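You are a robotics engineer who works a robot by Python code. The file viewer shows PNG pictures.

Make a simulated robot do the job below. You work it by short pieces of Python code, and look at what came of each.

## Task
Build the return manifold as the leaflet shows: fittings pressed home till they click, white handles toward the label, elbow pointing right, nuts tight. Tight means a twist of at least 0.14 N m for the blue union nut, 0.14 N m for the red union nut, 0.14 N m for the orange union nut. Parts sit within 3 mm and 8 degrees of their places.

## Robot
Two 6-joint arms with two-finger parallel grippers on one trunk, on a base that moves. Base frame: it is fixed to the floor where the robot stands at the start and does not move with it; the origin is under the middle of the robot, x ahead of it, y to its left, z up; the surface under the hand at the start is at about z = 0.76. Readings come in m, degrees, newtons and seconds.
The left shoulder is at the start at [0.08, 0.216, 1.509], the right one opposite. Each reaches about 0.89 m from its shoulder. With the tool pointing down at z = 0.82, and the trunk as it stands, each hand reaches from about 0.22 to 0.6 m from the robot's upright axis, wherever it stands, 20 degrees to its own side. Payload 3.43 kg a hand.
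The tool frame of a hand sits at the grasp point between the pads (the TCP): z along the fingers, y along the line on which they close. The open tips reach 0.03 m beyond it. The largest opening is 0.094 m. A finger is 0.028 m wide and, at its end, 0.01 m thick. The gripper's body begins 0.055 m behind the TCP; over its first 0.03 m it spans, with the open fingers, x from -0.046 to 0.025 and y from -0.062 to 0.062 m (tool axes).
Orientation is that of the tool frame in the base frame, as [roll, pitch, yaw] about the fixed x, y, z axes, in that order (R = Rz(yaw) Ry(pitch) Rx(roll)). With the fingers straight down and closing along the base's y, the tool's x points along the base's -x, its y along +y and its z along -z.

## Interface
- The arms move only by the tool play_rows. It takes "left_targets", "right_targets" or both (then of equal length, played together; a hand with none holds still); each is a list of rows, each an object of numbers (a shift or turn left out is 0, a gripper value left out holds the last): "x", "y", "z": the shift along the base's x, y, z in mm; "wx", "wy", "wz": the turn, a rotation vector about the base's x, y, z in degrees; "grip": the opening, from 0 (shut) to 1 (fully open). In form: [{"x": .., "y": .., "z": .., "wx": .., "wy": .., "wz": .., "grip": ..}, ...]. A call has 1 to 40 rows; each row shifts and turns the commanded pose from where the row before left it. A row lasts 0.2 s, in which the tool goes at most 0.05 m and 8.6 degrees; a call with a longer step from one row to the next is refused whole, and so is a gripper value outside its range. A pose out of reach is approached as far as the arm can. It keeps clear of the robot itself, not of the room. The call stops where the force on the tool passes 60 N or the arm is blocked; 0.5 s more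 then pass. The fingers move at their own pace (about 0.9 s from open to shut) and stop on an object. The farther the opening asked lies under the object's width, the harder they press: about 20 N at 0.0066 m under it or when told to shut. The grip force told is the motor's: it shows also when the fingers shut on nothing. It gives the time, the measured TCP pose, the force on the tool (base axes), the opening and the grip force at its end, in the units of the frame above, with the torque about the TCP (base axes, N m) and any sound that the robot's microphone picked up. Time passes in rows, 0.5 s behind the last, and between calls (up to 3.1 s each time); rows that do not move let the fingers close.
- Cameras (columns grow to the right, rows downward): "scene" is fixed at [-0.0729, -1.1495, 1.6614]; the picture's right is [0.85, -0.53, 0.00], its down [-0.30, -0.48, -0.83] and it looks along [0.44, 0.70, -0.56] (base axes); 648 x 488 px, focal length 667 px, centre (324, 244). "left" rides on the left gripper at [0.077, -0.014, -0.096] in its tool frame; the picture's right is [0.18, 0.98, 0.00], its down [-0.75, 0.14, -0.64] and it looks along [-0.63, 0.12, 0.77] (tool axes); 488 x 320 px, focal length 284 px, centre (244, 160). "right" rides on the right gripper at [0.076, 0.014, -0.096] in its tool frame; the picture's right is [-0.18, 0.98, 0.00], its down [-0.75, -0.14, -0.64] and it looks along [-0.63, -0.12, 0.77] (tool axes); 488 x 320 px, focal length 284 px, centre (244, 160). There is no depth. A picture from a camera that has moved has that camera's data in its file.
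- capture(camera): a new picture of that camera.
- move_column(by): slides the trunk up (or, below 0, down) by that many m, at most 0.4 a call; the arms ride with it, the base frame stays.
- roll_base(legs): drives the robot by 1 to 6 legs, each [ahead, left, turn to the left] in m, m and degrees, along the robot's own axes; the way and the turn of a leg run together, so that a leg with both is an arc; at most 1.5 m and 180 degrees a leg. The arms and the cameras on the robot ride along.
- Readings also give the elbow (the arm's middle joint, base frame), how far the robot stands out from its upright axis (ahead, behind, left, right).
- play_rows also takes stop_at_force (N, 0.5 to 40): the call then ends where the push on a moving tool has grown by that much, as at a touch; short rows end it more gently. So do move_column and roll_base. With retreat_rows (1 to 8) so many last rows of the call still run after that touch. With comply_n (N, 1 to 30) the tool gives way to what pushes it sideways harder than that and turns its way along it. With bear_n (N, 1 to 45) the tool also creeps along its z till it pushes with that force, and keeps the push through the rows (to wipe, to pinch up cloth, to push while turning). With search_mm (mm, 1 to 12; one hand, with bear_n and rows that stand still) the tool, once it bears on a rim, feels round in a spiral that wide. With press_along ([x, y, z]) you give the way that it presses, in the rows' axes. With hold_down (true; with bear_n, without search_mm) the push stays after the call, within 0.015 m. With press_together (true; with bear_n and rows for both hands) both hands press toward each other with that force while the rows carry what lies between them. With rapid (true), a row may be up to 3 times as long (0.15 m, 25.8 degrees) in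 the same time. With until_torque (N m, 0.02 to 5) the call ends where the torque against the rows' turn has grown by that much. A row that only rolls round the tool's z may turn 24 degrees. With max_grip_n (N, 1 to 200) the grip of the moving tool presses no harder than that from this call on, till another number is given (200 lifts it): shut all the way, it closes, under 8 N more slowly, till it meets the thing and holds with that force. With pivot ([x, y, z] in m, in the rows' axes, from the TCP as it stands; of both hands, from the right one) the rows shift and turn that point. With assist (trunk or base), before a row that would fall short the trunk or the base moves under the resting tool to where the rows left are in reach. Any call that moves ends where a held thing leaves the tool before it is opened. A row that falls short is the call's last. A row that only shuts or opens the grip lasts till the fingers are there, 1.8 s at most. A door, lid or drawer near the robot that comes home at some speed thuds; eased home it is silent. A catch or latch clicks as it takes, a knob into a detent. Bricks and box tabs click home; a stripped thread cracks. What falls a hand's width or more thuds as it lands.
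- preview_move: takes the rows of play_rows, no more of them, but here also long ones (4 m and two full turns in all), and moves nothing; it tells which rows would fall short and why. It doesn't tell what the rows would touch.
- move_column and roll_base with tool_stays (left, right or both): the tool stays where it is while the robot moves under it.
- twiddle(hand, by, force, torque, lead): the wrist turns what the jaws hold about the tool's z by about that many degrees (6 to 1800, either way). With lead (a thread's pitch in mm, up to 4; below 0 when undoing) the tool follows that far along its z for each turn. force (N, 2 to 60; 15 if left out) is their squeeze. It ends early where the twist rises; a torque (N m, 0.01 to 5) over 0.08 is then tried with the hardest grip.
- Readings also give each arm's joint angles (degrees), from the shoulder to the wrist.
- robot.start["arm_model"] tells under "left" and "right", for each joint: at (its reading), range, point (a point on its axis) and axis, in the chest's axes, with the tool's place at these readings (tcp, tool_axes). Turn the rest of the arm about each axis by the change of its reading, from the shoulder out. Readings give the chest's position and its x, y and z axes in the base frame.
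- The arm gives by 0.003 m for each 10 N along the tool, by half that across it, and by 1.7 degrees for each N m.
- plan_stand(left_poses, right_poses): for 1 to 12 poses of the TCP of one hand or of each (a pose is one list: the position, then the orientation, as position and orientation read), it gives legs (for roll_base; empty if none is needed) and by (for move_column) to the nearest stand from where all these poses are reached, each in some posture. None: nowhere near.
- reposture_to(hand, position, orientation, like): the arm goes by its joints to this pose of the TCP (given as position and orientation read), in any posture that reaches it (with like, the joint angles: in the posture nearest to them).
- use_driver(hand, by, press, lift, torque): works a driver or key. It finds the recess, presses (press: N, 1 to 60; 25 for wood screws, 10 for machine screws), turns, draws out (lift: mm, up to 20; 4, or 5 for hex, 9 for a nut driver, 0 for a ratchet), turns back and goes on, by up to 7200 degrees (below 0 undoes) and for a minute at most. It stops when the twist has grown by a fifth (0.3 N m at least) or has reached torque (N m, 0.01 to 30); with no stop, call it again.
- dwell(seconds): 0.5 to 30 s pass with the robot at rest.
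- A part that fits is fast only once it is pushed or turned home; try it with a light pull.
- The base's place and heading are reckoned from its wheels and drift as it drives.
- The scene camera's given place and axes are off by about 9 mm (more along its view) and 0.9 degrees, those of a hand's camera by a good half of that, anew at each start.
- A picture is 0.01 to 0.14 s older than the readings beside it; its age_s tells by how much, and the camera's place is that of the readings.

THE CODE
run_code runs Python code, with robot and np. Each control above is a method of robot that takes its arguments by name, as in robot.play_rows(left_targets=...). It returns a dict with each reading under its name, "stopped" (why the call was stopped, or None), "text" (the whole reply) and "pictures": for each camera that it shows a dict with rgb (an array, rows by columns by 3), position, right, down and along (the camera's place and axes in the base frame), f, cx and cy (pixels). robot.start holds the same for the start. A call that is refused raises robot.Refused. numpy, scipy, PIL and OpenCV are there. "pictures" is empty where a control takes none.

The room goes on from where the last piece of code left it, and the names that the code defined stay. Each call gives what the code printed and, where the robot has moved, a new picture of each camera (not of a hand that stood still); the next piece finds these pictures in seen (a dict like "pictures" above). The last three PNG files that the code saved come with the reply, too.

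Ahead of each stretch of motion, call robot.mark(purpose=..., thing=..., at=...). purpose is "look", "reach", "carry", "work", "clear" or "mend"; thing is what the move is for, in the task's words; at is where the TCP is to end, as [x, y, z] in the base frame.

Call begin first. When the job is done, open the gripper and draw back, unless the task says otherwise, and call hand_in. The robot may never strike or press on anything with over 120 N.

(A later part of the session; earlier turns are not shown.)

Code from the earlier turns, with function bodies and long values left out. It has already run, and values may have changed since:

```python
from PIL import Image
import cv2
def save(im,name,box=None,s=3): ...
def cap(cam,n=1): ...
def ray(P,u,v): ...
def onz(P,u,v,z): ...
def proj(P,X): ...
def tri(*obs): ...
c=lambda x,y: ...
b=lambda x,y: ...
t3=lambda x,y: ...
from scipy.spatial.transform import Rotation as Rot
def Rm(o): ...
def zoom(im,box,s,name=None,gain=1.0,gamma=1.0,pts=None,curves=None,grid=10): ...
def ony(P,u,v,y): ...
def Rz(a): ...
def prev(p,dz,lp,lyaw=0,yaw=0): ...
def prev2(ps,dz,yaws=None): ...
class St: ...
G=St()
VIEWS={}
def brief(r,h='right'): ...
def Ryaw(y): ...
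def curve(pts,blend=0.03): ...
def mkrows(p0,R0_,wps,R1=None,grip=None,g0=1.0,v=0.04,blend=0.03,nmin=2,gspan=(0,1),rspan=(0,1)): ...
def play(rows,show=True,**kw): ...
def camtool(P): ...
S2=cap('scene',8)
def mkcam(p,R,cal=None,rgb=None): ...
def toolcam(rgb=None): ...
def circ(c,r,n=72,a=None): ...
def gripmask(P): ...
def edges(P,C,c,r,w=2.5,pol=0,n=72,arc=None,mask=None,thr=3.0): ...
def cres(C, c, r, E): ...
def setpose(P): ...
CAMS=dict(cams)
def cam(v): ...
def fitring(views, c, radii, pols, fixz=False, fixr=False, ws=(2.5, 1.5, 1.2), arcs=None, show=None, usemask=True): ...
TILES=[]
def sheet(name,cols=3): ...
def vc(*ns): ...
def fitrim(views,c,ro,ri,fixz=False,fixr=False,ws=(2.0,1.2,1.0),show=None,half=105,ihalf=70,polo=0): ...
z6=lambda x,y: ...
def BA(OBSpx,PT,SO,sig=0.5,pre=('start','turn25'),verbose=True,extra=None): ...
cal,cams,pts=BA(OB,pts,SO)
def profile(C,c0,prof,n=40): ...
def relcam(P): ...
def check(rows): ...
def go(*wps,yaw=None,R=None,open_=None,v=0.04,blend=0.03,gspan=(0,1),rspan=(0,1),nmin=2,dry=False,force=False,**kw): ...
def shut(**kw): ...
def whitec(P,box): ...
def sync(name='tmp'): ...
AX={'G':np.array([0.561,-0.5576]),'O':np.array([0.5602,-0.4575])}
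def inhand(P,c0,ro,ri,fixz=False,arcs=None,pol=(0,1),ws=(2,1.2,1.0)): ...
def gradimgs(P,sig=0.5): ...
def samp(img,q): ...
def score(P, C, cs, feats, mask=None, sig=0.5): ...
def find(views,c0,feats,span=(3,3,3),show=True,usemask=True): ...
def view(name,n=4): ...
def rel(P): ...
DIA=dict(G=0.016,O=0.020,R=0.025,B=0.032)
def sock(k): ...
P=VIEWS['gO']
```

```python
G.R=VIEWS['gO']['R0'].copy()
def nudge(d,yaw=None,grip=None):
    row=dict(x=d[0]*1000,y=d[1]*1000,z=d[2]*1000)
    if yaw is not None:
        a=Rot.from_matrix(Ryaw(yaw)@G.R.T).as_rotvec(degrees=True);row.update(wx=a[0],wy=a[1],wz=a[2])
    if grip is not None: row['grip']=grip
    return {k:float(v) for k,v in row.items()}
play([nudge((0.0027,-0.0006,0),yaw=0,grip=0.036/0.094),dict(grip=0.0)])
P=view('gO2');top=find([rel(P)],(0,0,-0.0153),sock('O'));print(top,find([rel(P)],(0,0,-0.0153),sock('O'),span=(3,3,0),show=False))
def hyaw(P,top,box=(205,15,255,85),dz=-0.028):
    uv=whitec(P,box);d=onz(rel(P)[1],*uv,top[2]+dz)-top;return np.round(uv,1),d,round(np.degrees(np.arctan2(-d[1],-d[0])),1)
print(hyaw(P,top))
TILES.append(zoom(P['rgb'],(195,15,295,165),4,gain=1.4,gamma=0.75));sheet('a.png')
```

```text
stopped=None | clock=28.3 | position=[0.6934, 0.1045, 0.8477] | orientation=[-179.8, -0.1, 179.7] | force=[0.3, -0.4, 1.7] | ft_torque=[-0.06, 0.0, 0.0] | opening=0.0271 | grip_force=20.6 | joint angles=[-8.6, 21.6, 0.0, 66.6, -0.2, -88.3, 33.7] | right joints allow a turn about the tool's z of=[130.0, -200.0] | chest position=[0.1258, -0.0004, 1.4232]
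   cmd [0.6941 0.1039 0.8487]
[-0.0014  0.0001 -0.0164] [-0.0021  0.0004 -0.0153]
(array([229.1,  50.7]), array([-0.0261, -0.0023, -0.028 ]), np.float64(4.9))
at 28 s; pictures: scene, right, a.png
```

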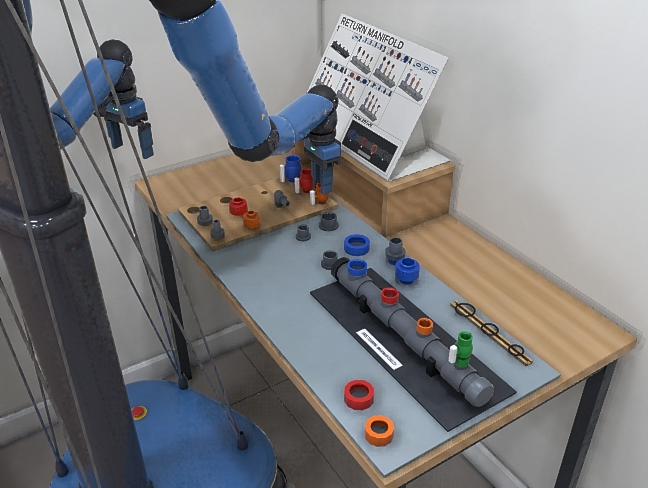

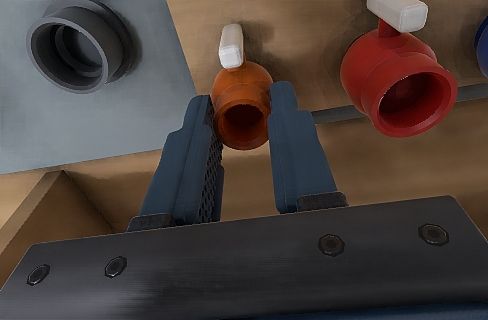

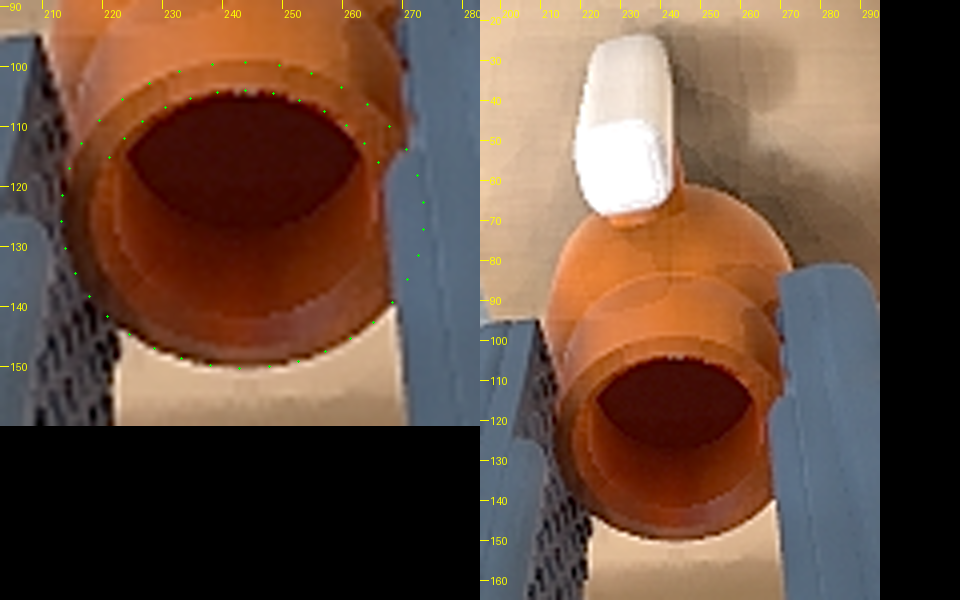

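```python
from scipy.ndimage import label as cclabel, binary_opening
def whitec(P,box,show=False):
    x0,y0,x1,y1=box;im=cv2.resize(P['rgb'][y0:y1,x0:x1],None,fx=4,fy=4,interpolation=cv2.INTER_CUBIC).astype(float)
    mn=im.min(2);hi=np.percentile(mn,97);lo=np.percentile(mn,40)
    m=binary_opening(mn>lo+0.33*(hi-lo),np.ones((7,7)))
    l,n=cclabel(m);k=np.argmax(np.bincount(l.ravel())[1:])+1;m=l==k
    ys,xs=np.nonzero(m);h=np.zeros(m.shape,np.uint8);cv2.fillConvexPoly(h,cv2.convexHull(np.stack([xs,ys],1).astype(np.int32)),1);ys,xs=np.nonzero(h)
    if show:
        o=im.copy();o[(h>0)^(cv2.erode(h,np.ones((3,3)))>0)]=(255,0,255);TILES.append(Image.fromarray(o.astype(np.uint8)))
    return (xs.mean()+.5)/4+x0,(ys.mean()+.5)/4+y0
def hyaw(P,top,box=(205,15,255,85),dz=-0.028,show=True):
    uv=whitec(P,box,show);d=onz(rel(P)[1],*uv,top[2]+dz)-top;return np.round(uv,1),d,round(np.degrees(np.arctan2(-d[1],-d[0])),1)
robot.mark(purpose='carry',thing='orange valve to the orange port',at=[0.561,-0.457,0.93])
go((G.p[0],G.p[1],0.94),(0.65,-0.15,0.95),(0.572,-0.405,0.952),blend=[0.05,0.15],v=0.045)
P=view('nearPO');top=find([rel(P)],(-0.0015,0,-0.016),sock('O'));print(top,hyaw(P,top))
pO=find([(P,cam('nearPO'))],np.r_[AX['O'],0.85],sock('O'));print('port',pO,'pose',P['pose0'],P['cmd'])
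pR=find([(P,cam('nearPO'))],(0.5595,-0.3535,0.85),sock('R'));print('red port',pR)
for k in ('gG','gG2','overPG','pullPG','gO','gO2'):
    Q=VIEWS[k];t_=find([rel(Q)],(0.0005,0,-0.0155),sock('G' if 'G' in k else 'O'),show=False);print(k,hyaw(Q,t_))
sheet('a.png',5)
```

```text
stopped=None | clock=32.0 | position=[0.5722, -0.4062, 0.9536] | orientation=[-179.8, -0.1, 179.7] | force=[0.3, 0.1, 0.1] | ft_torque=[-0.04, 0.0, -0.01] | opening=0.027 | grip_force=19.8 | joint angles=[65.6, 4.8, 0.0, 108.9, -0.2, -113.6, -40.6] | right joints allow a turn about the tool's z of=[210.0, -130.0] | chest position=[0.1261, -0.0004, 1.4232]
   cmd [ 0.572 -0.405  0.952]
[-0.0014 -0.     -0.0161] (array([231.5,  46.6]), array([-0.0279, -0.0006, -0.028 ]), np.float64(1.2))
port [ 0.5604 -0.4573  0.8499] pose [ 0.572  -0.4053  0.9543] [ 0.572 -0.405  0.952]
red port [ 0.5599 -0.3522  0.8494]
gG (array([230.9,  55.8]), array([-0.025 , -0.0009, -0.028 ]), np.float64(2.2))
gG2 (array([232.9,  56.9]), array([-0.025 , -0.0008, -0.028 ]), np.float64(1.9))
overPG (array([233.4,  56.2]), array([-0.0255, -0.0004, -0.028 ]), np.float64(0.9))
pullPG (array([229.9,  56.1]), array([-0.0254, -0.0023, -0.028 ]), np.float64(5.1))
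gO (array([231.3,  58.2]), array([-0.0268, -0.0015, -0.028 ]), np.float64(3.2))
gO2 (array([230.4,  47.7]), array([-0.0273, -0.0013, -0.028 ]), np.float64(2.7))
at 32 s; pictures: scene, right
```

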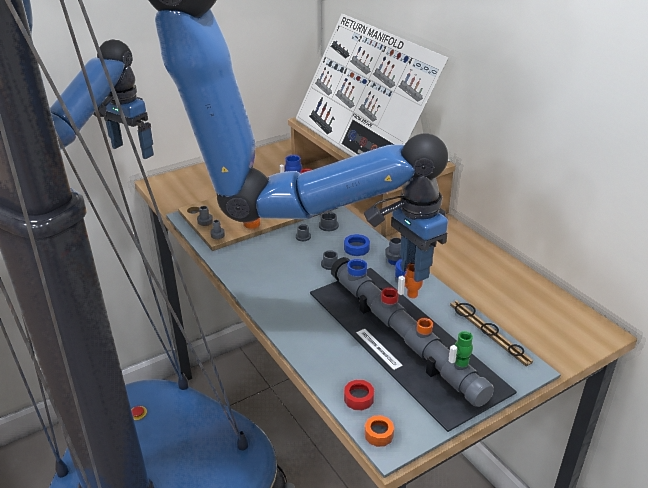

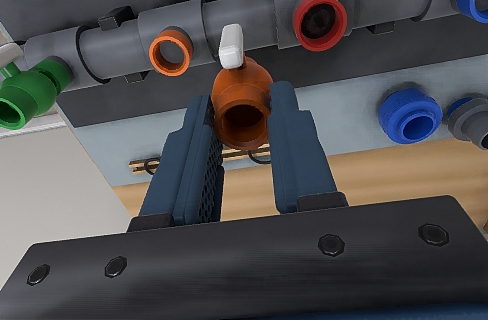

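```python
def goact(*wps,ref=None,**kw):
    # waypoints in measured coordinates: allows for the present offset between command and pose
    off=(ref['pose0']-ref['cmd']);return go(*[np.array(w)-off for w in wps],**kw)
P=VIEWS['nearPO'];t=pO[:2]-top[:2]
goact((t[0],t[1],0.952),(t[0],t[1],0.9345),ref=P,v=0.025,blend=0.015)
P=view('overPO');print(P['pose0'],'want',t)
top=find([rel(P)],(-0.0015,0,-0.016),sock('O'),show=False)
C=cam('overPO')
print('red port',find([(P,C)],pR,sock('R'),show=False))
zoom(P['rgb'],(190,10,300,160),7,'a.png',gain=1.4,gamma=0.75,curves=profile(C,pO,[(0,0.014),(0,0.0117)])+profile(rel(P)[1],top,[(0,0.014),(-0.0635,0.01),(-0.030,0.0172)]))
```

```text
stopped=None | clock=33.2 | position=[0.5619, -0.458, 0.9334] | orientation=[-179.8, -0.1, 179.7] | force=[-1.1, 0.0, -0.1] | ft_torque=[-0.02, 0.01, -0.01] | opening=0.027 | grip_force=20.4 | joint angles=[72.2, 8.3, 0.0, 100.6, -0.2, -108.8, -47.1] | right joints allow a turn about the tool's z of=[220.0, -120.0] | chest position=[0.1261, 0.0, 1.4232]
   cmd [ 0.5618 -0.457   0.9322]
[ 0.5618 -0.4572  0.9339] want [ 0.5618 -0.4573]
red port [ 0.5599 -0.3525  0.8501]
at 33 s; pictures: scene, right, a.png
```

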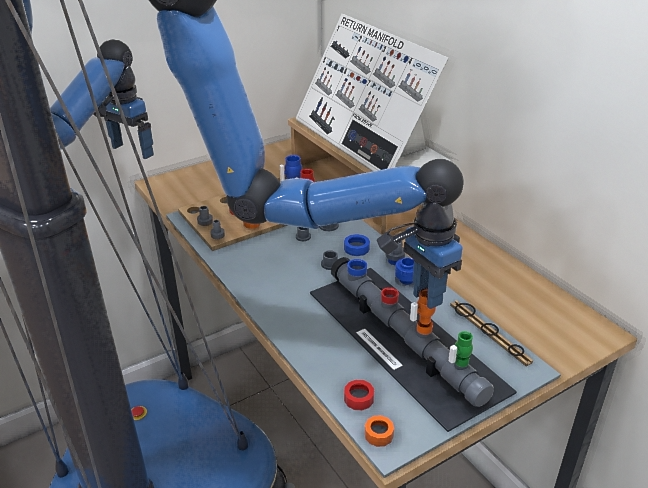

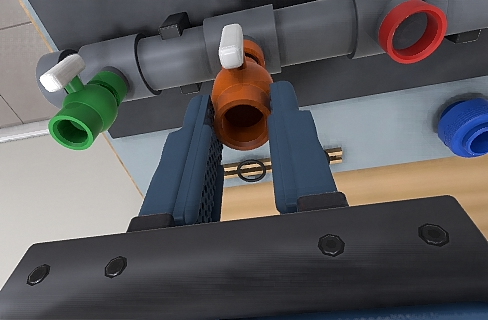

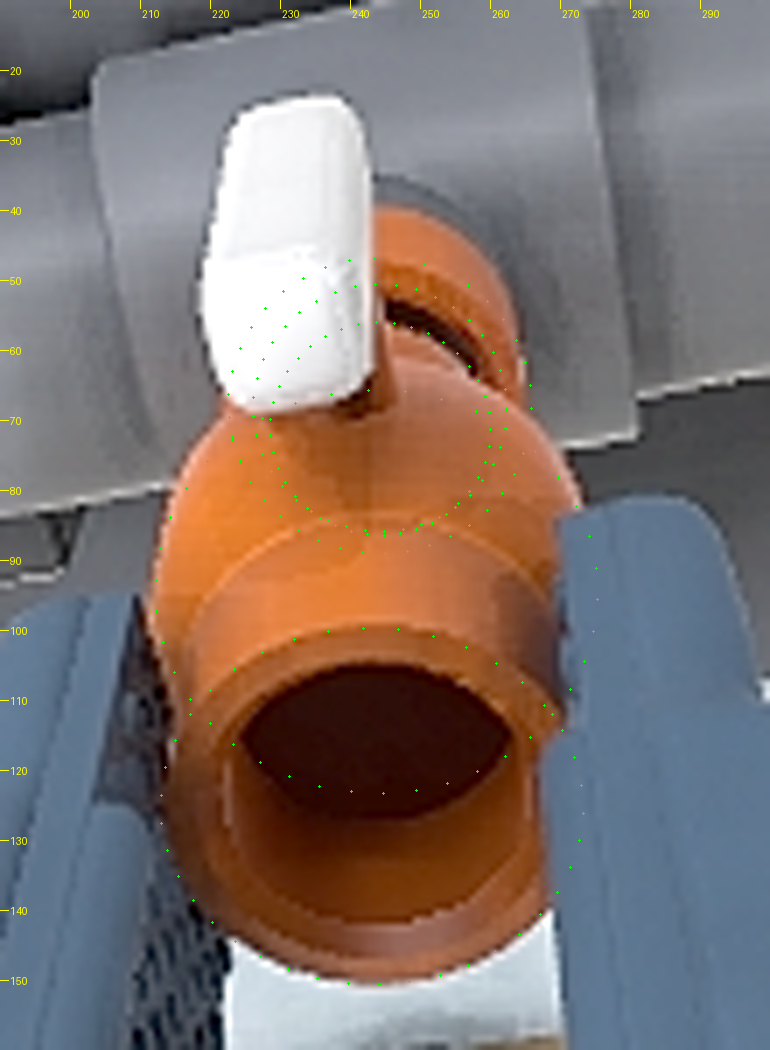

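```python
robot.mark(purpose='work',thing='press orange valve home',at=[0.562,-0.457,0.914])
def resync(name):
    # after a stop the commanded height is where the tool got to
    P=view(name);G.p[2]=P['pose0'][2]-0.001;P['cmd']=G.p.copy();return P
r=play([dict(z=-2.0)]*11,stop_at_force=2.5)
P=resync('inPO');top2=find([rel(P)],top,sock('O'),show=False);print(P['pose0'],top2,hyaw(P,top2,show=False))
```

```text
stopped=stopped in row 10 (right hand): the force on the tool changed by as much as was asked; the commanded pose now lies on the row's line, as far along as the tool got | clock=35.7 | position=[0.5629, -0.4589, 0.9158] | orientation=[-179.9, -0.2, 179.7] | force=[-0.6, -0.6, 1.5] | ft_torque=[0.06, 0.03, 0.0] | opening=0.027 | grip_force=19.6 | joint angles=[72.1, 7.9, 0.0, 97.8, -0.1, -105.7, -47.1] | right joints allow a turn about the tool's z of=[220.0, -120.0] | chest position=[0.1261, -0.0004, 1.4232] | stopped in row 10 (right hand)=the force on the tool changed by as much as was asked; the commanded pose now lies on the row's line, as far along as the tool got
   cmd [ 0.5618 -0.457   0.9102]
[ 0.5626 -0.4581  0.9159] [-0.001  -0.0001 -0.0168] (array([231.5,  46.6]), array([-0.028 , -0.0005, -0.028 ]), np.float64(1.1))
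at 36 s; pictures: scene, right
```

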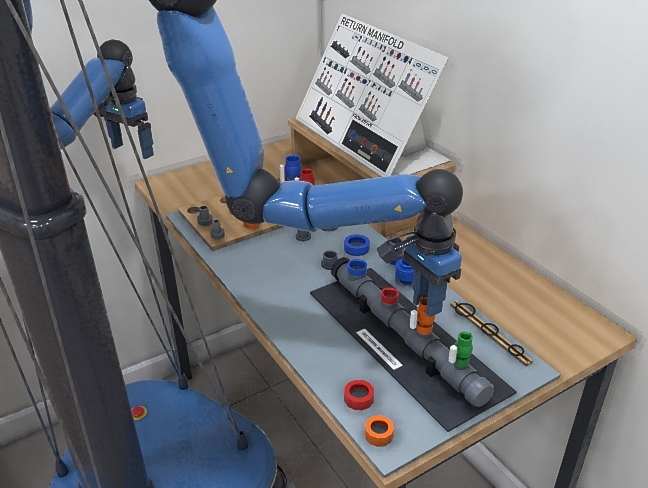

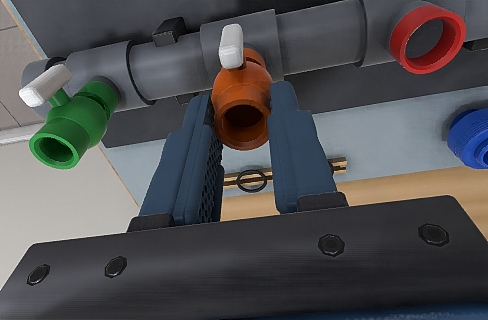

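```python
r=play([dict(z=-1.0)]*8,stop_at_force=10)
P=resync('inPO2');top2=find([rel(P)],top,sock('O'),show=False);print(P['pose0'],top2,hyaw(P,top2,show=False))
```

```text
stopped=stopped in row 8 (right hand): the force on the tool changed by as much as was asked; the commanded pose now lies on the row's line, as far along as the tool got | clock=37.8 | position=[0.5625, -0.4593, 0.9142] | orientation=[-179.8, -0.1, 179.7] | force=[0.3, -1.5, 0.4] | ft_torque=[0.01, -0.02, -0.02] | opening=0.027 | grip_force=19.9 | joint angles=[72.2, 7.9, 0.0, 97.6, -0.1, -105.4, -47.1] | right joints allow a turn about the tool's z of=[220.0, -120.0] | chest position=[0.126, -0.0003, 1.4231] | heard=snap | stopped in row 8 (right hand)=the force on the tool changed by as much as was asked; the commanded pose now lies on the row's line, as far along as the tool got
   cmd [ 0.5618 -0.457   0.9069]
[ 0.5626 -0.4586  0.915 ] [-0.001  -0.0002 -0.0166] (array([232. ,  46.6]), array([-0.028 , -0.0002, -0.028 ]), np.float64(0.5))
at 38 s; pictures: scene
```

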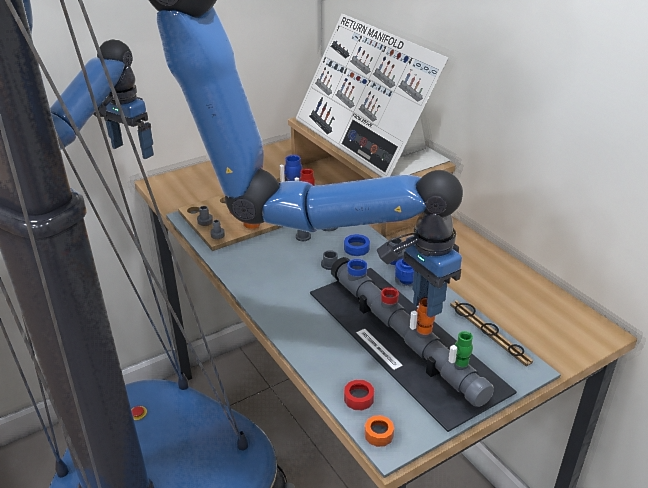

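```python
def pulltest(name,n=5,f=4):
    z0=G.last['right_position'][2]
    r=play([dict(z=1.0)]*n,stop_at_force=f,show=False);P=resync(name)
    ok=bool(r['stopped']) and r['right_position'][2]-z0<0.002
    print('pull:',r['stopped'] and r['stopped'][:20],'rose',round((r['right_position'][2]-z0)*1000,1),r['right_force'],r.get('heard'),'HOLDS' if ok else 'FREE');return ok
assert pulltest('pullPO')
P=VIEWS['pullPO'];print('orange valve top',P['pose0']+top2)
G.p[:2]=P['pose0'][:2]*0+G.p[:2]
robot.mark(purpose='clear',thing='orange valve',at=[0.562,-0.457,0.95])
play([dict(grip=0.05/0.094)],show=False)
robot.mark(purpose='reach',thing='red valve',at=[0.6915,0.1762,0.8525])
go((G.p[0],G.p[1],0.952),(0.63,-0.28,0.948),(0.6925,0.1768,0.93),(0.6925,0.1768,0.8535),blend=[0.02,0.15,0.045],v=0.045)
P=view('gR');top=find([rel(P)],(0,0,-0.0155),sock('R'));print(top,hyaw(P,top,(205,5,255,85),-0.03),P['pose0']);
print('blue',find([(P,cam('gR'))],pts['vB'],sock('B')));sheet('a.png')
```

```text
pull: stopped in row 4 (ri rose 0.0 [-0.3, 0.7, -1.9] None HOLDS
orange valve top [ 0.5617 -0.4589  0.8985]
stopped=None | clock=44.0 | position=[0.6921, 0.1757, 0.8523] | orientation=[-179.8, -0.1, 179.6] | force=[0.0, 0.1, 0.2] | ft_torque=[0.0, 0.01, 0.01] | opening=0.05 | grip_force=0.1 | joint angles=[-15.1, 30.2, 0.0, 53.6, -0.1, -83.9, 40.3] | right joints allow a turn about the tool's z of=[130.0, -210.0] | chest position=[0.1261, -0.0001, 1.4232]
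   cmd [0.6925 0.1768 0.8535]
[-0.0012 -0.0001 -0.0152] (array([229.7,  42.7]), array([-0.0297, -0.001 , -0.03  ]), np.float64(1.9)) [0.692  0.1765 0.8527]
blue [0.6904 0.2488 0.8447]
at 44 s; pictures: scene, right, a.png
```

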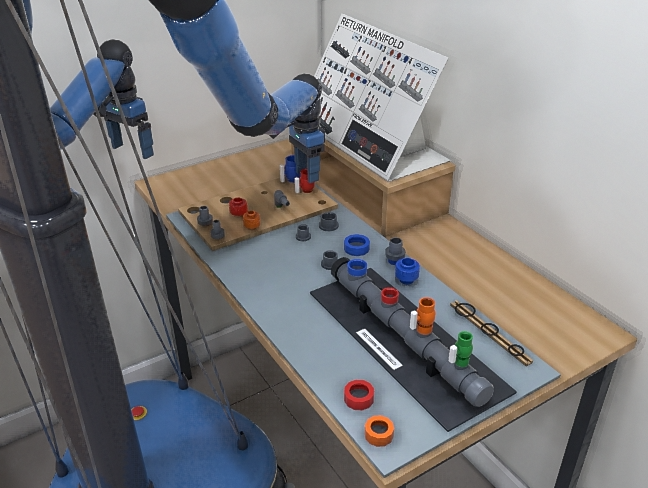

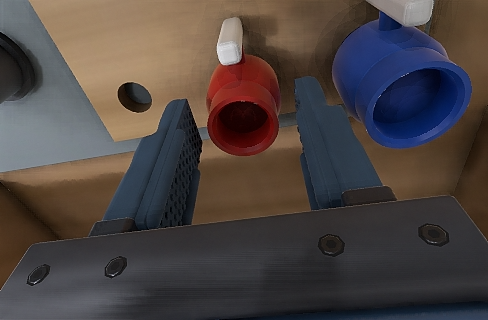

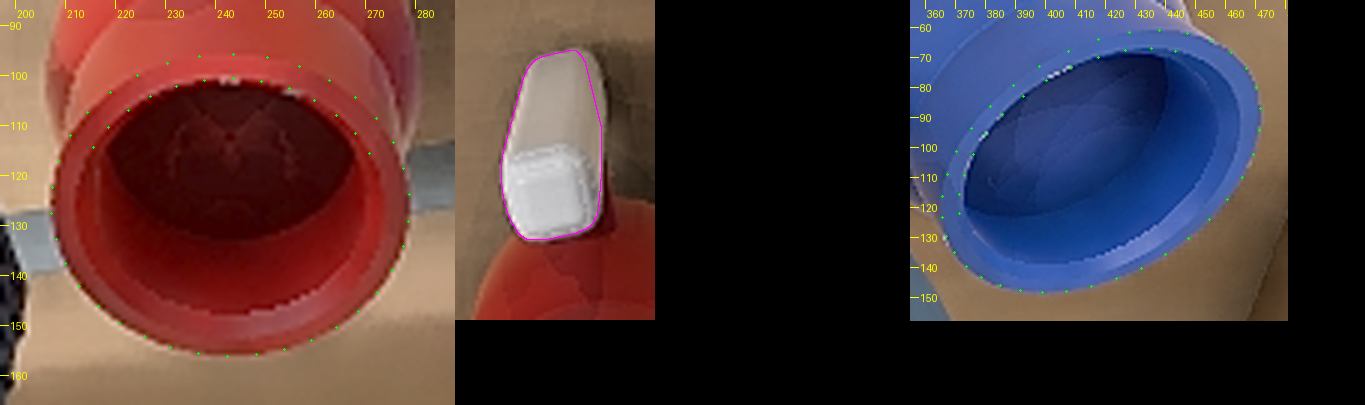

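```python
shut()
robot.mark(purpose='carry',thing='red valve to the red port',at=[0.561,-0.352,0.935])
go((G.p[0],G.p[1],0.94),(0.66,-0.12,0.948),(0.578,-0.302,0.949),blend=[0.05,0.12],v=0.045)
P=view('nearPR');top=find([rel(P)],(-0.001,0,-0.0155),sock('R'));print(top,hyaw(P,top,(205,5,255,85),-0.03))
pR=find([(P,cam('nearPR'))],(0.5599,-0.3524,0.85),sock('R'));print('port',pR,'pose',P['pose0'],P['cmd'])
pB=find([(P,cam('nearPR'))],(0.5595,-0.2425,0.85),sock('B'));print('blue port',pB);sheet('a.png',4)
```

```text
stopped=None | clock=45.1 | position=[0.6924, 0.1757, 0.8525] | orientation=[-179.8, -0.2, 179.6] | force=[0.1, -0.6, 0.4] | mean force=[-0.06, 0.01, 0.09] | ft_torque=[-0.01, 0.05, 0.01] | opening=0.0323 | grip_force=20.8 | joint angles=[-15.1, 30.3, 0.0, 53.4, -0.1, -83.9, 40.2] | right joints allow a turn about the tool's z of=[130.0, -210.0] | chest position=[0.1261, -0.0003, 1.4232]
   cmd [0.6925 0.1768 0.8535]
stopped=None | clock=48.5 | position=[0.5786, -0.3031, 0.9482] | orientation=[-179.8, -0.2, 179.7] | force=[0.5, 0.7, 0.1] | ft_torque=[-0.02, -0.04, 0.01] | opening=0.0323 | grip_force=19.3 | joint angles=[50.8, -3.4, 0.0, 117.2, -0.2, -113.8, -25.7] | right joints allow a turn about the tool's z of=[190.0, -140.0] | chest position=[0.1261, -0.0003, 1.4232]
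   cmd [ 0.578 -0.302  0.949]
[-0.001   0.0001 -0.0159] (array([230.2,  39.2]), array([-0.0312, -0.0007, -0.03  ]), np.float64(1.3))
port [ 0.5606 -0.353   0.8496] pose [ 0.5785 -0.3024  0.9482] [ 0.578 -0.302  0.949]
blue port [ 0.5613 -0.2423  0.8462]
at 49 s; pictures: scene, right, a.png
```

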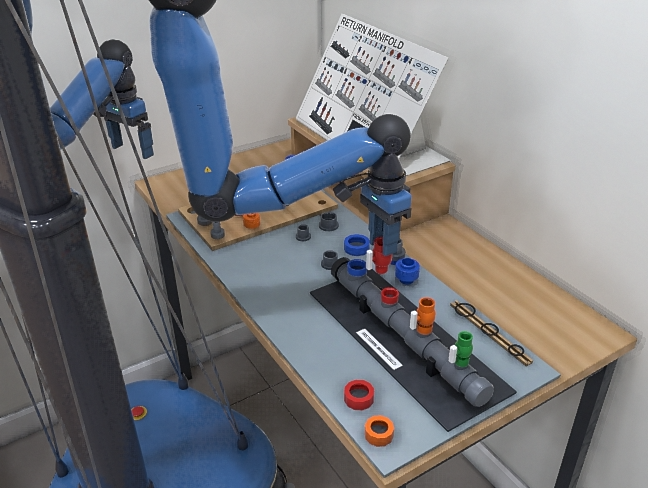

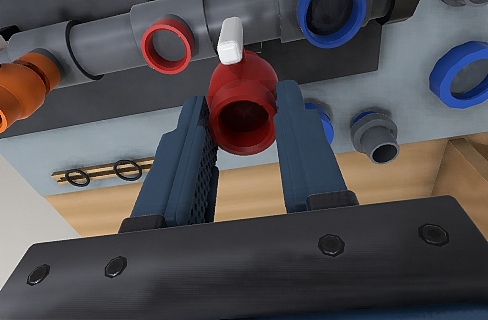

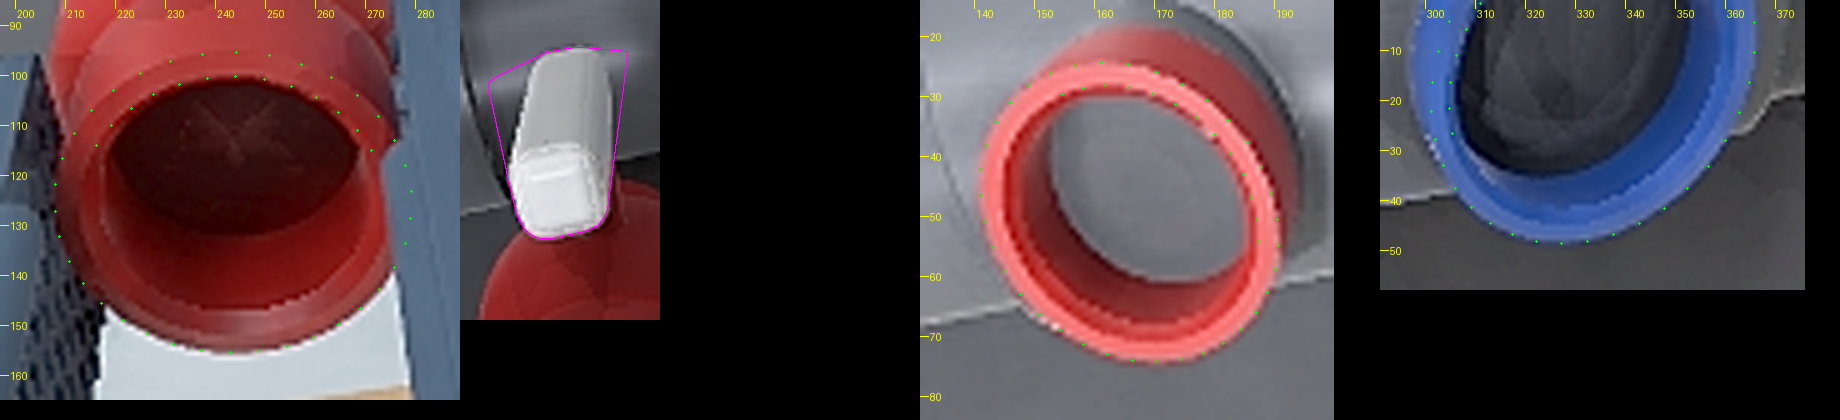

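```python
P=VIEWS['nearPR'];pR[:2]=(0.5603,-0.3528);t=pR[:2]-top[:2]
goact((t[0],t[1],0.948),(t[0],t[1],0.939),ref=P,v=0.025,blend=0.008)
P=view('overPR');print(P['pose0'],'want',t)
C=cam('overPR')
print('blue port',find([(P,C)],pB+[0,0,0.003],sock('B'),show=False))
zoom(P['rgb'],(190,5,300,160),7,'a.png',gain=1.4,gamma=0.75,curves=profile(C,pR,[(0,0.0165),(0,0.0142)])+profile(rel(P)[1],top,[(0,0.0165),(-0.0685,0.0125)]))
```

```text
stopped=None | clock=49.7 | position=[0.5605, -0.3546, 0.94] | orientation=[-179.8, -0.2, 179.7] | force=[-0.7, -0.4, -1.5] | ft_torque=[-0.02, -0.04, -0.02] | opening=0.0323 | grip_force=20.6 | joint angles=[60.1, -2.2, 0.0, 114.3, -0.2, -112.1, -35.0] | right joints allow a turn about the tool's z of=[200.0, -130.0] | chest position=[0.1262, -0.0004, 1.4232]
   cmd [ 0.5608 -0.3525  0.9398]
[ 0.5606 -0.3538  0.9408] want [ 0.5613 -0.3529]
blue port [ 0.5601 -0.2425  0.8492]
at 50 s; pictures: scene, right, a.png
```

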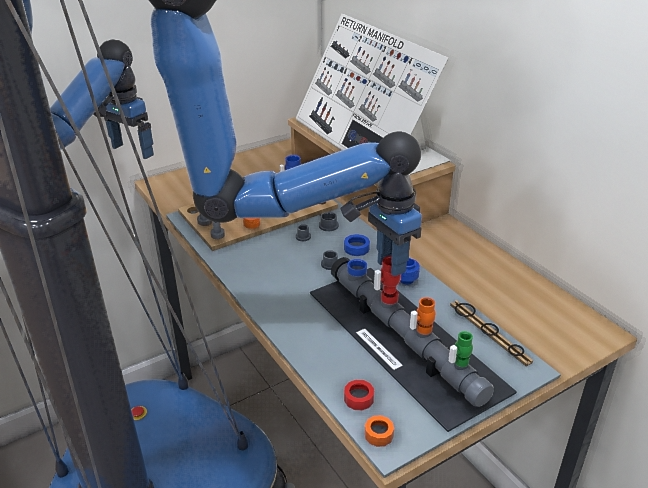

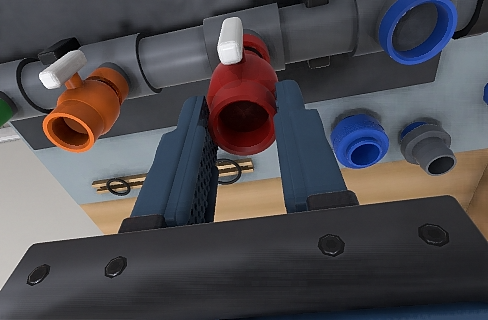

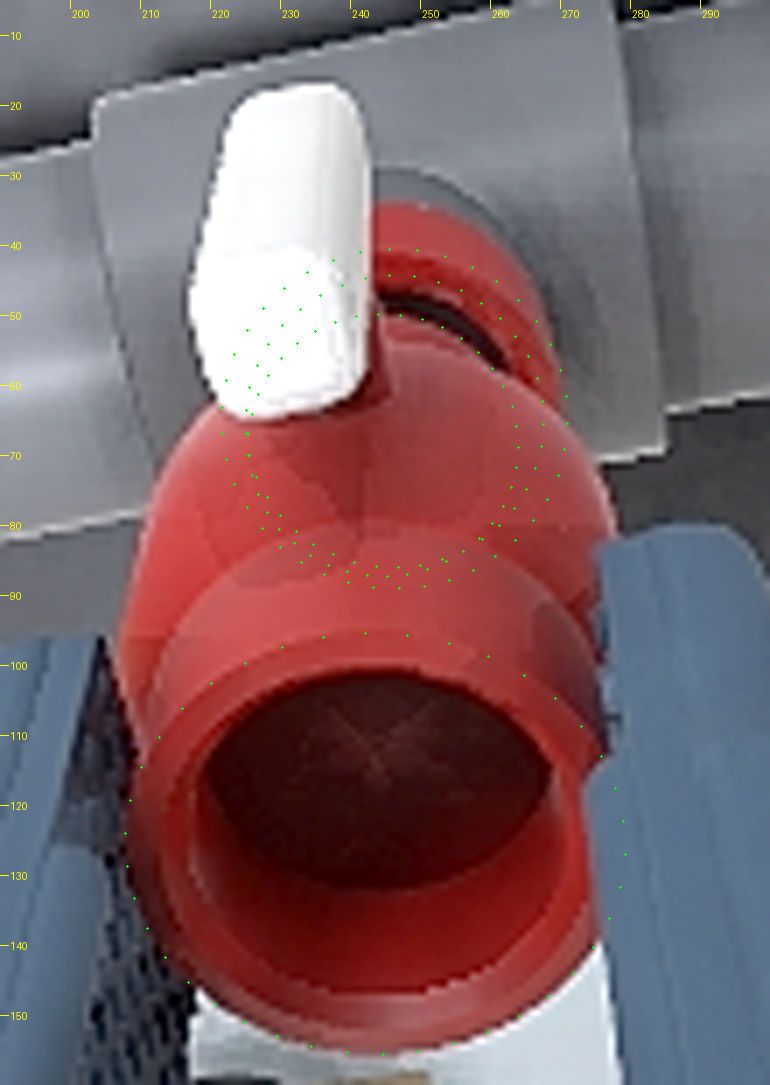

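```python
robot.mark(purpose='work',thing='press red valve home',at=[0.561,-0.353,0.916])
r=play([dict(x=0.3,y=1.0,z=-2.0)]+[dict(z=-2.5)]*11,stop_at_force=2.5)
P=resync('inPR');top2=find([rel(P)],top,sock('R'),show=False);print(P['pose0'],top2,hyaw(P,top2,(212,12,248,70),-0.03));sheet('a.png')
```

```text
stopped=stopped in row 10 (right hand): the force on the tool changed by as much as was asked; the commanded pose now lies on the row's line, as far along as the tool got | clock=52.1 | position=[0.5607, -0.3532, 0.9216] | orientation=[-179.5, 0.1, 179.7] | force=[-0.2, -0.4, -1.3] | ft_torque=[-0.03, -0.03, 0.02] | opening=0.0323 | grip_force=19.9 | joint angles=[59.8, -3.1, 0.0, 111.8, -0.3, -108.3, -34.7] | right joints allow a turn about the tool's z of=[200.0, -130.0] | chest position=[0.1262, -0.0005, 1.4232] | stopped in row 10 (right hand)=the force on the tool changed by as much as was asked; the commanded pose now lies on the row's line, as far along as the tool got
   cmd [ 0.5611 -0.3515  0.9103]
[ 0.5603 -0.3529  0.9217] [-0.0008 -0.0002 -0.016 ] (array([230.4,  41.4]), array([-0.0302, -0.0008, -0.03  ]), np.float64(1.5))
at 52 s; pictures: scene, right, a.png
```

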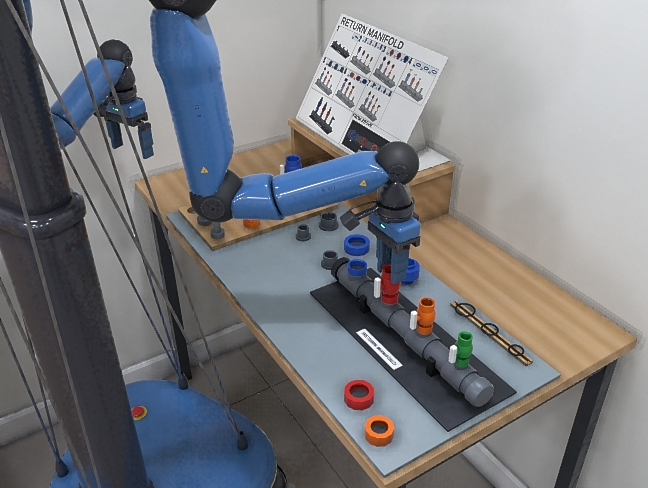

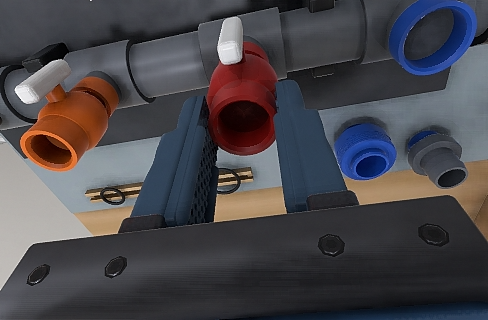

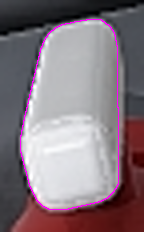

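```python
r=play([dict(z=-1.0)]*12,stop_at_force=11)
P=resync('inPR2');top2=find([rel(P)],top,sock('R'),show=False);print(P['pose0'],top2,hyaw(P,top2,(212,12,248,70),-0.03,False),'top z',P['pose0'][2]+top2[2])
```

```text
stopped=stopped in row 8 (right hand): the force on the tool changed by as much as was asked; the commanded pose now lies on the row's line, as far along as the tool got | clock=54.2 | position=[0.5625, -0.3539, 0.9204] | orientation=[-179.8, -0.1, 179.8] | force=[0.9, -0.9, 0.7] | ft_torque=[0.0, -0.05, -0.04] | opening=0.0323 | grip_force=19.7 | joint angles=[59.9, -2.7, 0.0, 111.0, -0.3, -108.3, -34.7] | right joints allow a turn about the tool's z of=[200.0, -130.0] | chest position=[0.1258, -0.0004, 1.4231] | heard=snap | stopped in row 8 (right hand)=the force on the tool changed by as much as was asked; the commanded pose now lies on the row's line, as far along as the tool got
   cmd [ 0.5611 -0.3515  0.9087]
[ 0.5621 -0.3536  0.9201] [-0.0012  0.0001 -0.0157] (array([230.5,  41.5]), array([-0.03  , -0.0009, -0.03  ]), np.float64(1.6)) top z 0.9043624062382624
at 54 s; pictures: scene
```

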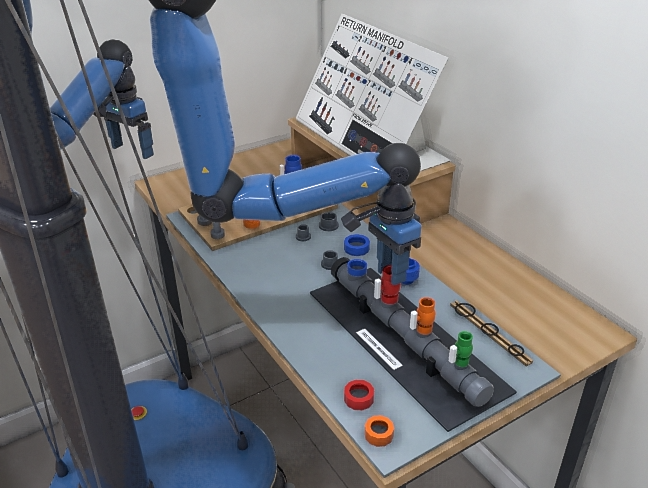

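```python
assert pulltest('pullPR')
robot.mark(purpose='clear',thing='red valve',at=[0.562,-0.353,0.95])
play([dict(grip=0.06/0.094)],show=False)
robot.mark(purpose='reach',thing='blue valve',at=[0.6905,0.2488,0.859])
wp=[(G.p[0],G.p[1],0.949),(0.63,-0.2,0.945),(0.691,0.2492,0.93),(0.691,0.2492,0.860)]
print(G.p);go(*wp,blend=[0.008,0.15,0.04],v=0.045)
P=view('gB');top=find([rel(P)],(0,0,-0.0155),sock('B'));print(top,hyaw(P,top,(208,2,250,65),-0.033),P['pose0']);sheet('a.png')
```

```text
pull: stopped in row 3 (ri rose 0.0 [0.9, -2.3, -1.2] None HOLDS
[ 0.5611 -0.3515  0.9191]
stopped=None | clock=60.4 | position=[0.691, 0.248, 0.8609] | orientation=[-179.8, -0.1, 179.5] | force=[-0.4, 0.3, 0.1] | ft_torque=[0.01, -0.04, 0.0] | opening=0.0604 | grip_force=0.1 | joint angles=[-20.8, 44.9, 0.0, 28.2, -0.1, -73.4, 46.0] | right joints allow a turn about the tool's z of=[120.0, -210.0] | chest position=[0.1267, 0.0003, 1.4238]
   cmd [0.691  0.2492 0.86  ]
[-0.0002 -0.0016 -0.0163] (array([225.7,  35.5]), array([-0.0331, -0.0011, -0.033 ]), np.float64(1.9)) [0.6908 0.2494 0.8613]
at 60 s; pictures: scene, right, a.png
```

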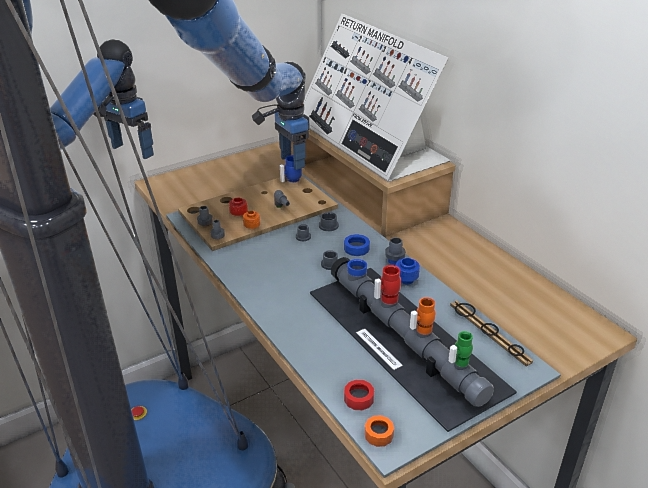

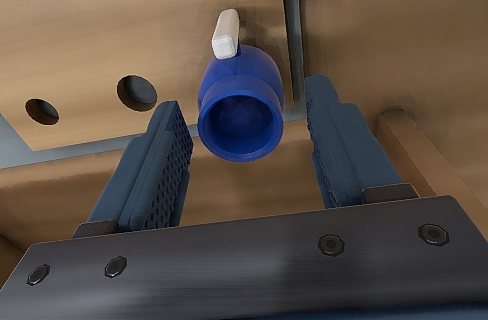

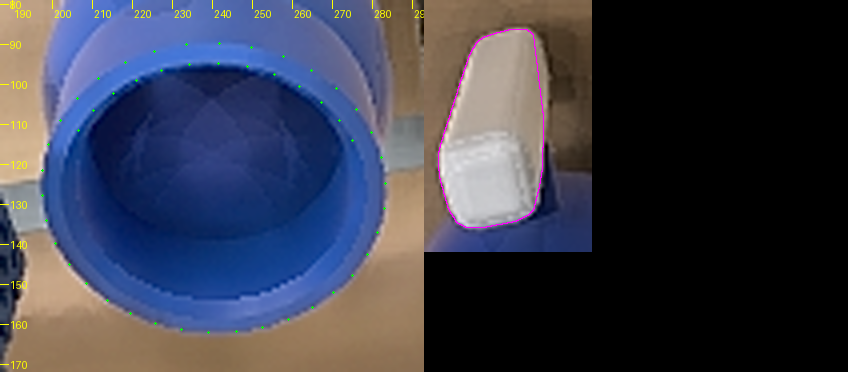

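```python
play([nudge((0,-0.0013,-0.0008),grip=0.05/0.094),dict(grip=0.0)])
robot.mark(purpose='carry',thing='blue valve to the blue port',at=[0.56,-0.2425,0.945])
def column(by):
    z0=G.last['chest position'][2];r=robot.move_column(by=by);G.last=r;brief(r);G.p[2]+=r['chest position'][2]-z0;return r
column(0.08)
go((0.63,0.0,0.962),(0.568,-0.185,0.962),blend=0.1,v=0.045)
P=view('nearPB');top=find([rel(P)],(0,0,-0.0155),sock('B'));print(top,hyaw(P,top,(212,2,248,65),-0.033))
pB=find([(P,cam('nearPB'))],(0.56,-0.2425,0.85),sock('B'));print('port',pB,'pose',P['pose0'],P['cmd']);sheet('a.png',4)
```

```text
stopped=None | clock=61.6 | position=[0.6918, 0.2462, 0.8591] | orientation=[179.9, 0.1, 179.6] | force=[-0.7, 0.0, 0.3] | ft_torque=[0.01, 0.0, 0.03] | opening=0.0398 | grip_force=19.6 | joint angles=[-20.7, 43.7, 0.0, 30.5, 0.1, -74.1, 45.9] | right joints allow a turn about the tool's z of=[120.0, -210.0] | chest position=[0.1266, 0.0003, 1.4238]
   cmd [0.691  0.2479 0.8592]
stopped=None | clock=63.1 | position=[0.6902, 0.2461, 0.94] | orientation=[179.9, 0.1, 179.6] | force=[-0.3, 0.8, -0.7] | ft_torque=[0.05, -0.02, 0.01] | opening=0.0399 | grip_force=19.5 | joint angles=[-20.6, 43.6, 0.0, 30.4, 0.0, -74.0, 45.8] | chest position=[0.1269, -0.001, 1.5044]
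stopped=None | clock=66.3 | position=[0.5664, -0.1873, 0.9604] | orientation=[179.9, 0.0, 179.7] | force=[-1.0, 0.6, -1.5] | ft_torque=[-0.01, 0.04, 0.02] | opening=0.0399 | grip_force=19.4 | joint angles=[30.0, -12.2, 0.0, 113.3, 0.1, -101.0, -4.8] | right joints allow a turn about the tool's z of=[170.0, -160.0] | chest position=[0.1269, -0.0012, 1.5044]
   cmd [ 0.568 -0.185  0.962]
[ 0.0003  0.0004 -0.0153] (array([229.9,  35.9]), array([-0.0332, -0.0008, -0.033 ]), np.float64(1.4))
port [ 0.5598 -0.2428  0.8501] pose [ 0.5667 -0.1863  0.9612] [ 0.568 -0.185  0.962]
at 66 s; pictures: scene, right, left, a.png
```

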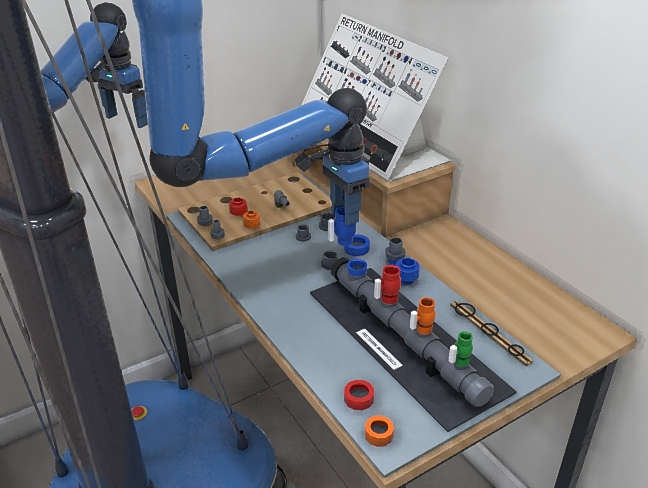

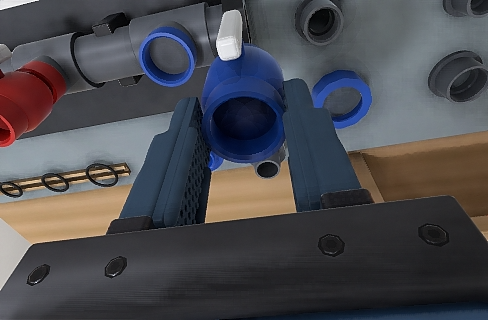

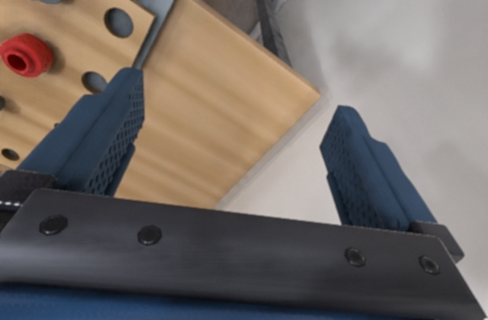

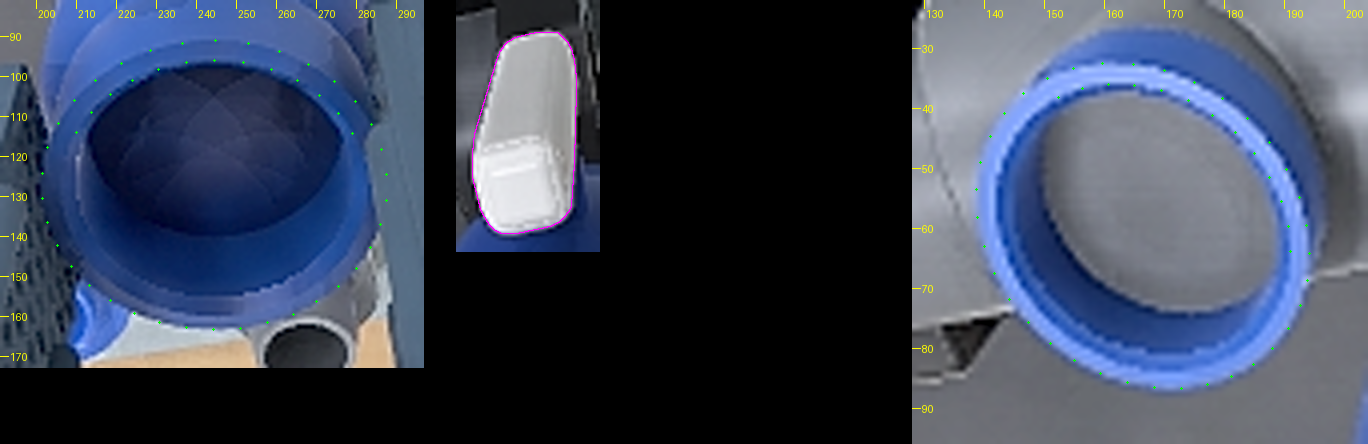

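```python
P=VIEWS['nearPB'];t=pB[:2]-np.array([0.0003,0.0002])
goact((t[0],t[1],0.959),(t[0],t[1],0.947),ref=P,v=0.025,blend=0.01)
P=view('overPB');e=t-P['pose0'][:2];print(P['pose0'],'err',e)
C=cam('overPB')
zoom(P['rgb'],(185,2,305,170),6,'a.png',gain=1.4,gamma=0.75,curves=profile(C,pB,[(0,0.02),(0,0.0177)])+profile(rel(P)[1],top,[(0,0.02),(-0.0755,0.016)]))
assert np.abs(e).max()<0.002
robot.mark(purpose='work',thing='press blue valve home',at=[0.56,-0.243,0.927])
r=play([dict(x=float(e[0]*700),y=float(e[1]*700),z=-2.0)]+[dict(z=-2.5)]*11,stop_at_force=2.5)
P=resync('inPB');top2=find([rel(P)],top,sock('B'),show=False);print(P['pose0'],top2,hyaw(P,top2,(212,2,248,65),-0.033,False))
```

```text
stopped=None | clock=67.5 | position=[0.5606, -0.2425, 0.9474] | orientation=[179.9, 0.0, 179.7] | force=[0.3, -0.8, -0.6] | ft_torque=[0.01, 0.0, 0.02] | opening=0.0399 | grip_force=19.2 | joint angles=[41.5, -11.6, 0.0, 110.2, 0.1, -98.5, -16.3] | right joints allow a turn about the tool's z of=[180.0, -150.0] | chest position=[0.1271, -0.0012, 1.5044]
   cmd [ 0.5608 -0.2417  0.9478]
[ 0.5604 -0.2419  0.9471] err [-0.0009 -0.0011]
stopped=stopped in row 10 (right hand): the force on the tool changed by as much as was asked; the commanded pose now lies on the row's line, as far along as the tool got | clock=70.0 | position=[0.5597, -0.2448, 0.9264] | orientation=[-180.0, -0.1, 179.6] | force=[-0.9, 0.7, -2.2] | ft_torque=[-0.08, 0.02, 0.03] | opening=0.0399 | grip_force=19.3 | joint angles=[41.8, -11.8, 0.0, 106.6, 0.1, -94.8, -16.5] | right joints allow a turn about the tool's z of=[180.0, -150.0] | chest position=[0.1269, -0.0012, 1.5043] | heard=snap | stopped in row 10 (right hand)=the force on the tool changed by as much as was asked; the commanded pose now lies on the row's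 line, as far along as the tool got
   cmd [ 0.5602 -0.2425  0.9183]
[ 0.5597 -0.2439  0.9267] [ 0.0004  0.0003 -0.0155] (array([229.9,  36. ]), array([-0.0333, -0.0008, -0.033 ]), np.float64(1.3))
at 70 s; pictures: scene, right, a.png
```

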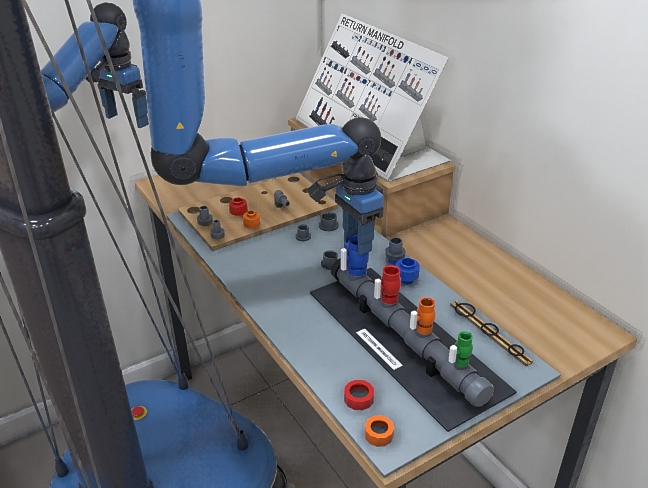

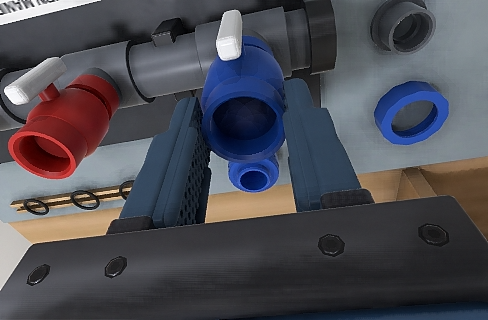

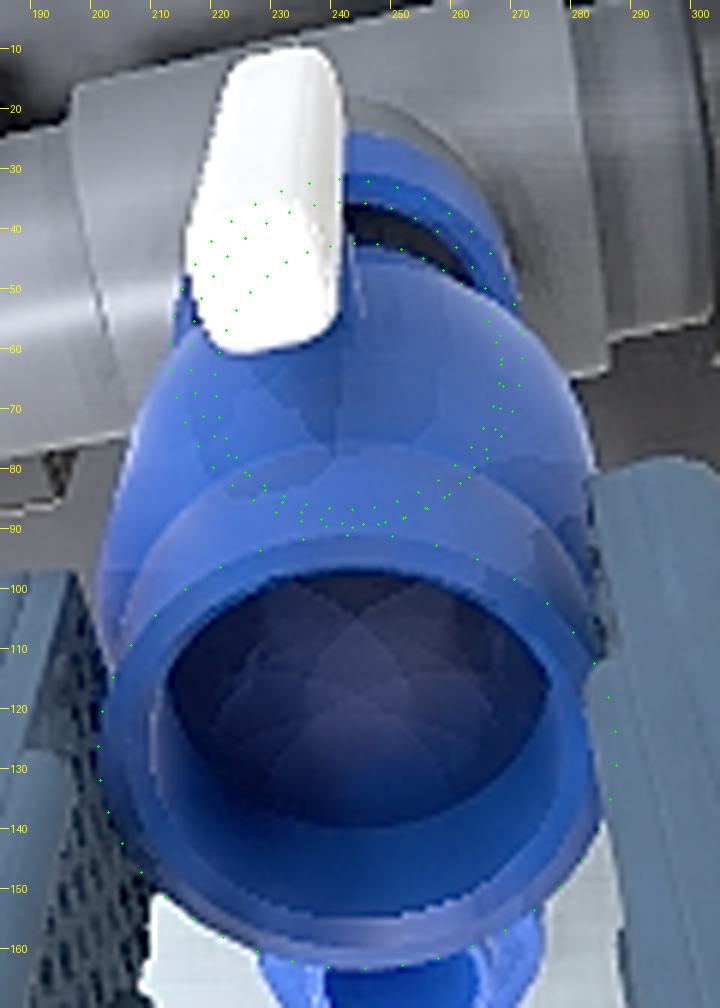

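```python
AX.update(R=np.array([0.5603,-0.3528]),B=np.array([0.5598,-0.2428]));AX['O']=np.array([0.5604,-0.4575])
VT=dict(G=0.8938,O=0.8985,R=0.9044,B=0.9112)
def crop(k,X,h=45,s=5,curves=None,gain=1.3):
    P=VIEWS[k];C=cam(k);u,v=proj(C,X);x0,y0=int(max(0,u-h)),int(max(0,v-h))
    TILES.append(zoom(P['rgb'],(x0,y0,min(488,x0+2*h),min(320,y0+2*h)),s,gain=gain,gamma=0.75,curves=curves(C) if curves else None))
for k in ('overPR','inPR2','nearPO','inPB','stand'): crop(k,pts['bB']-[0,0,0.015])
TILES.append(zoom(S2['rgb'],(385,235,430,290),8))
sheet('a.png')
```

```text
at 70 s; pictures: a.png
```

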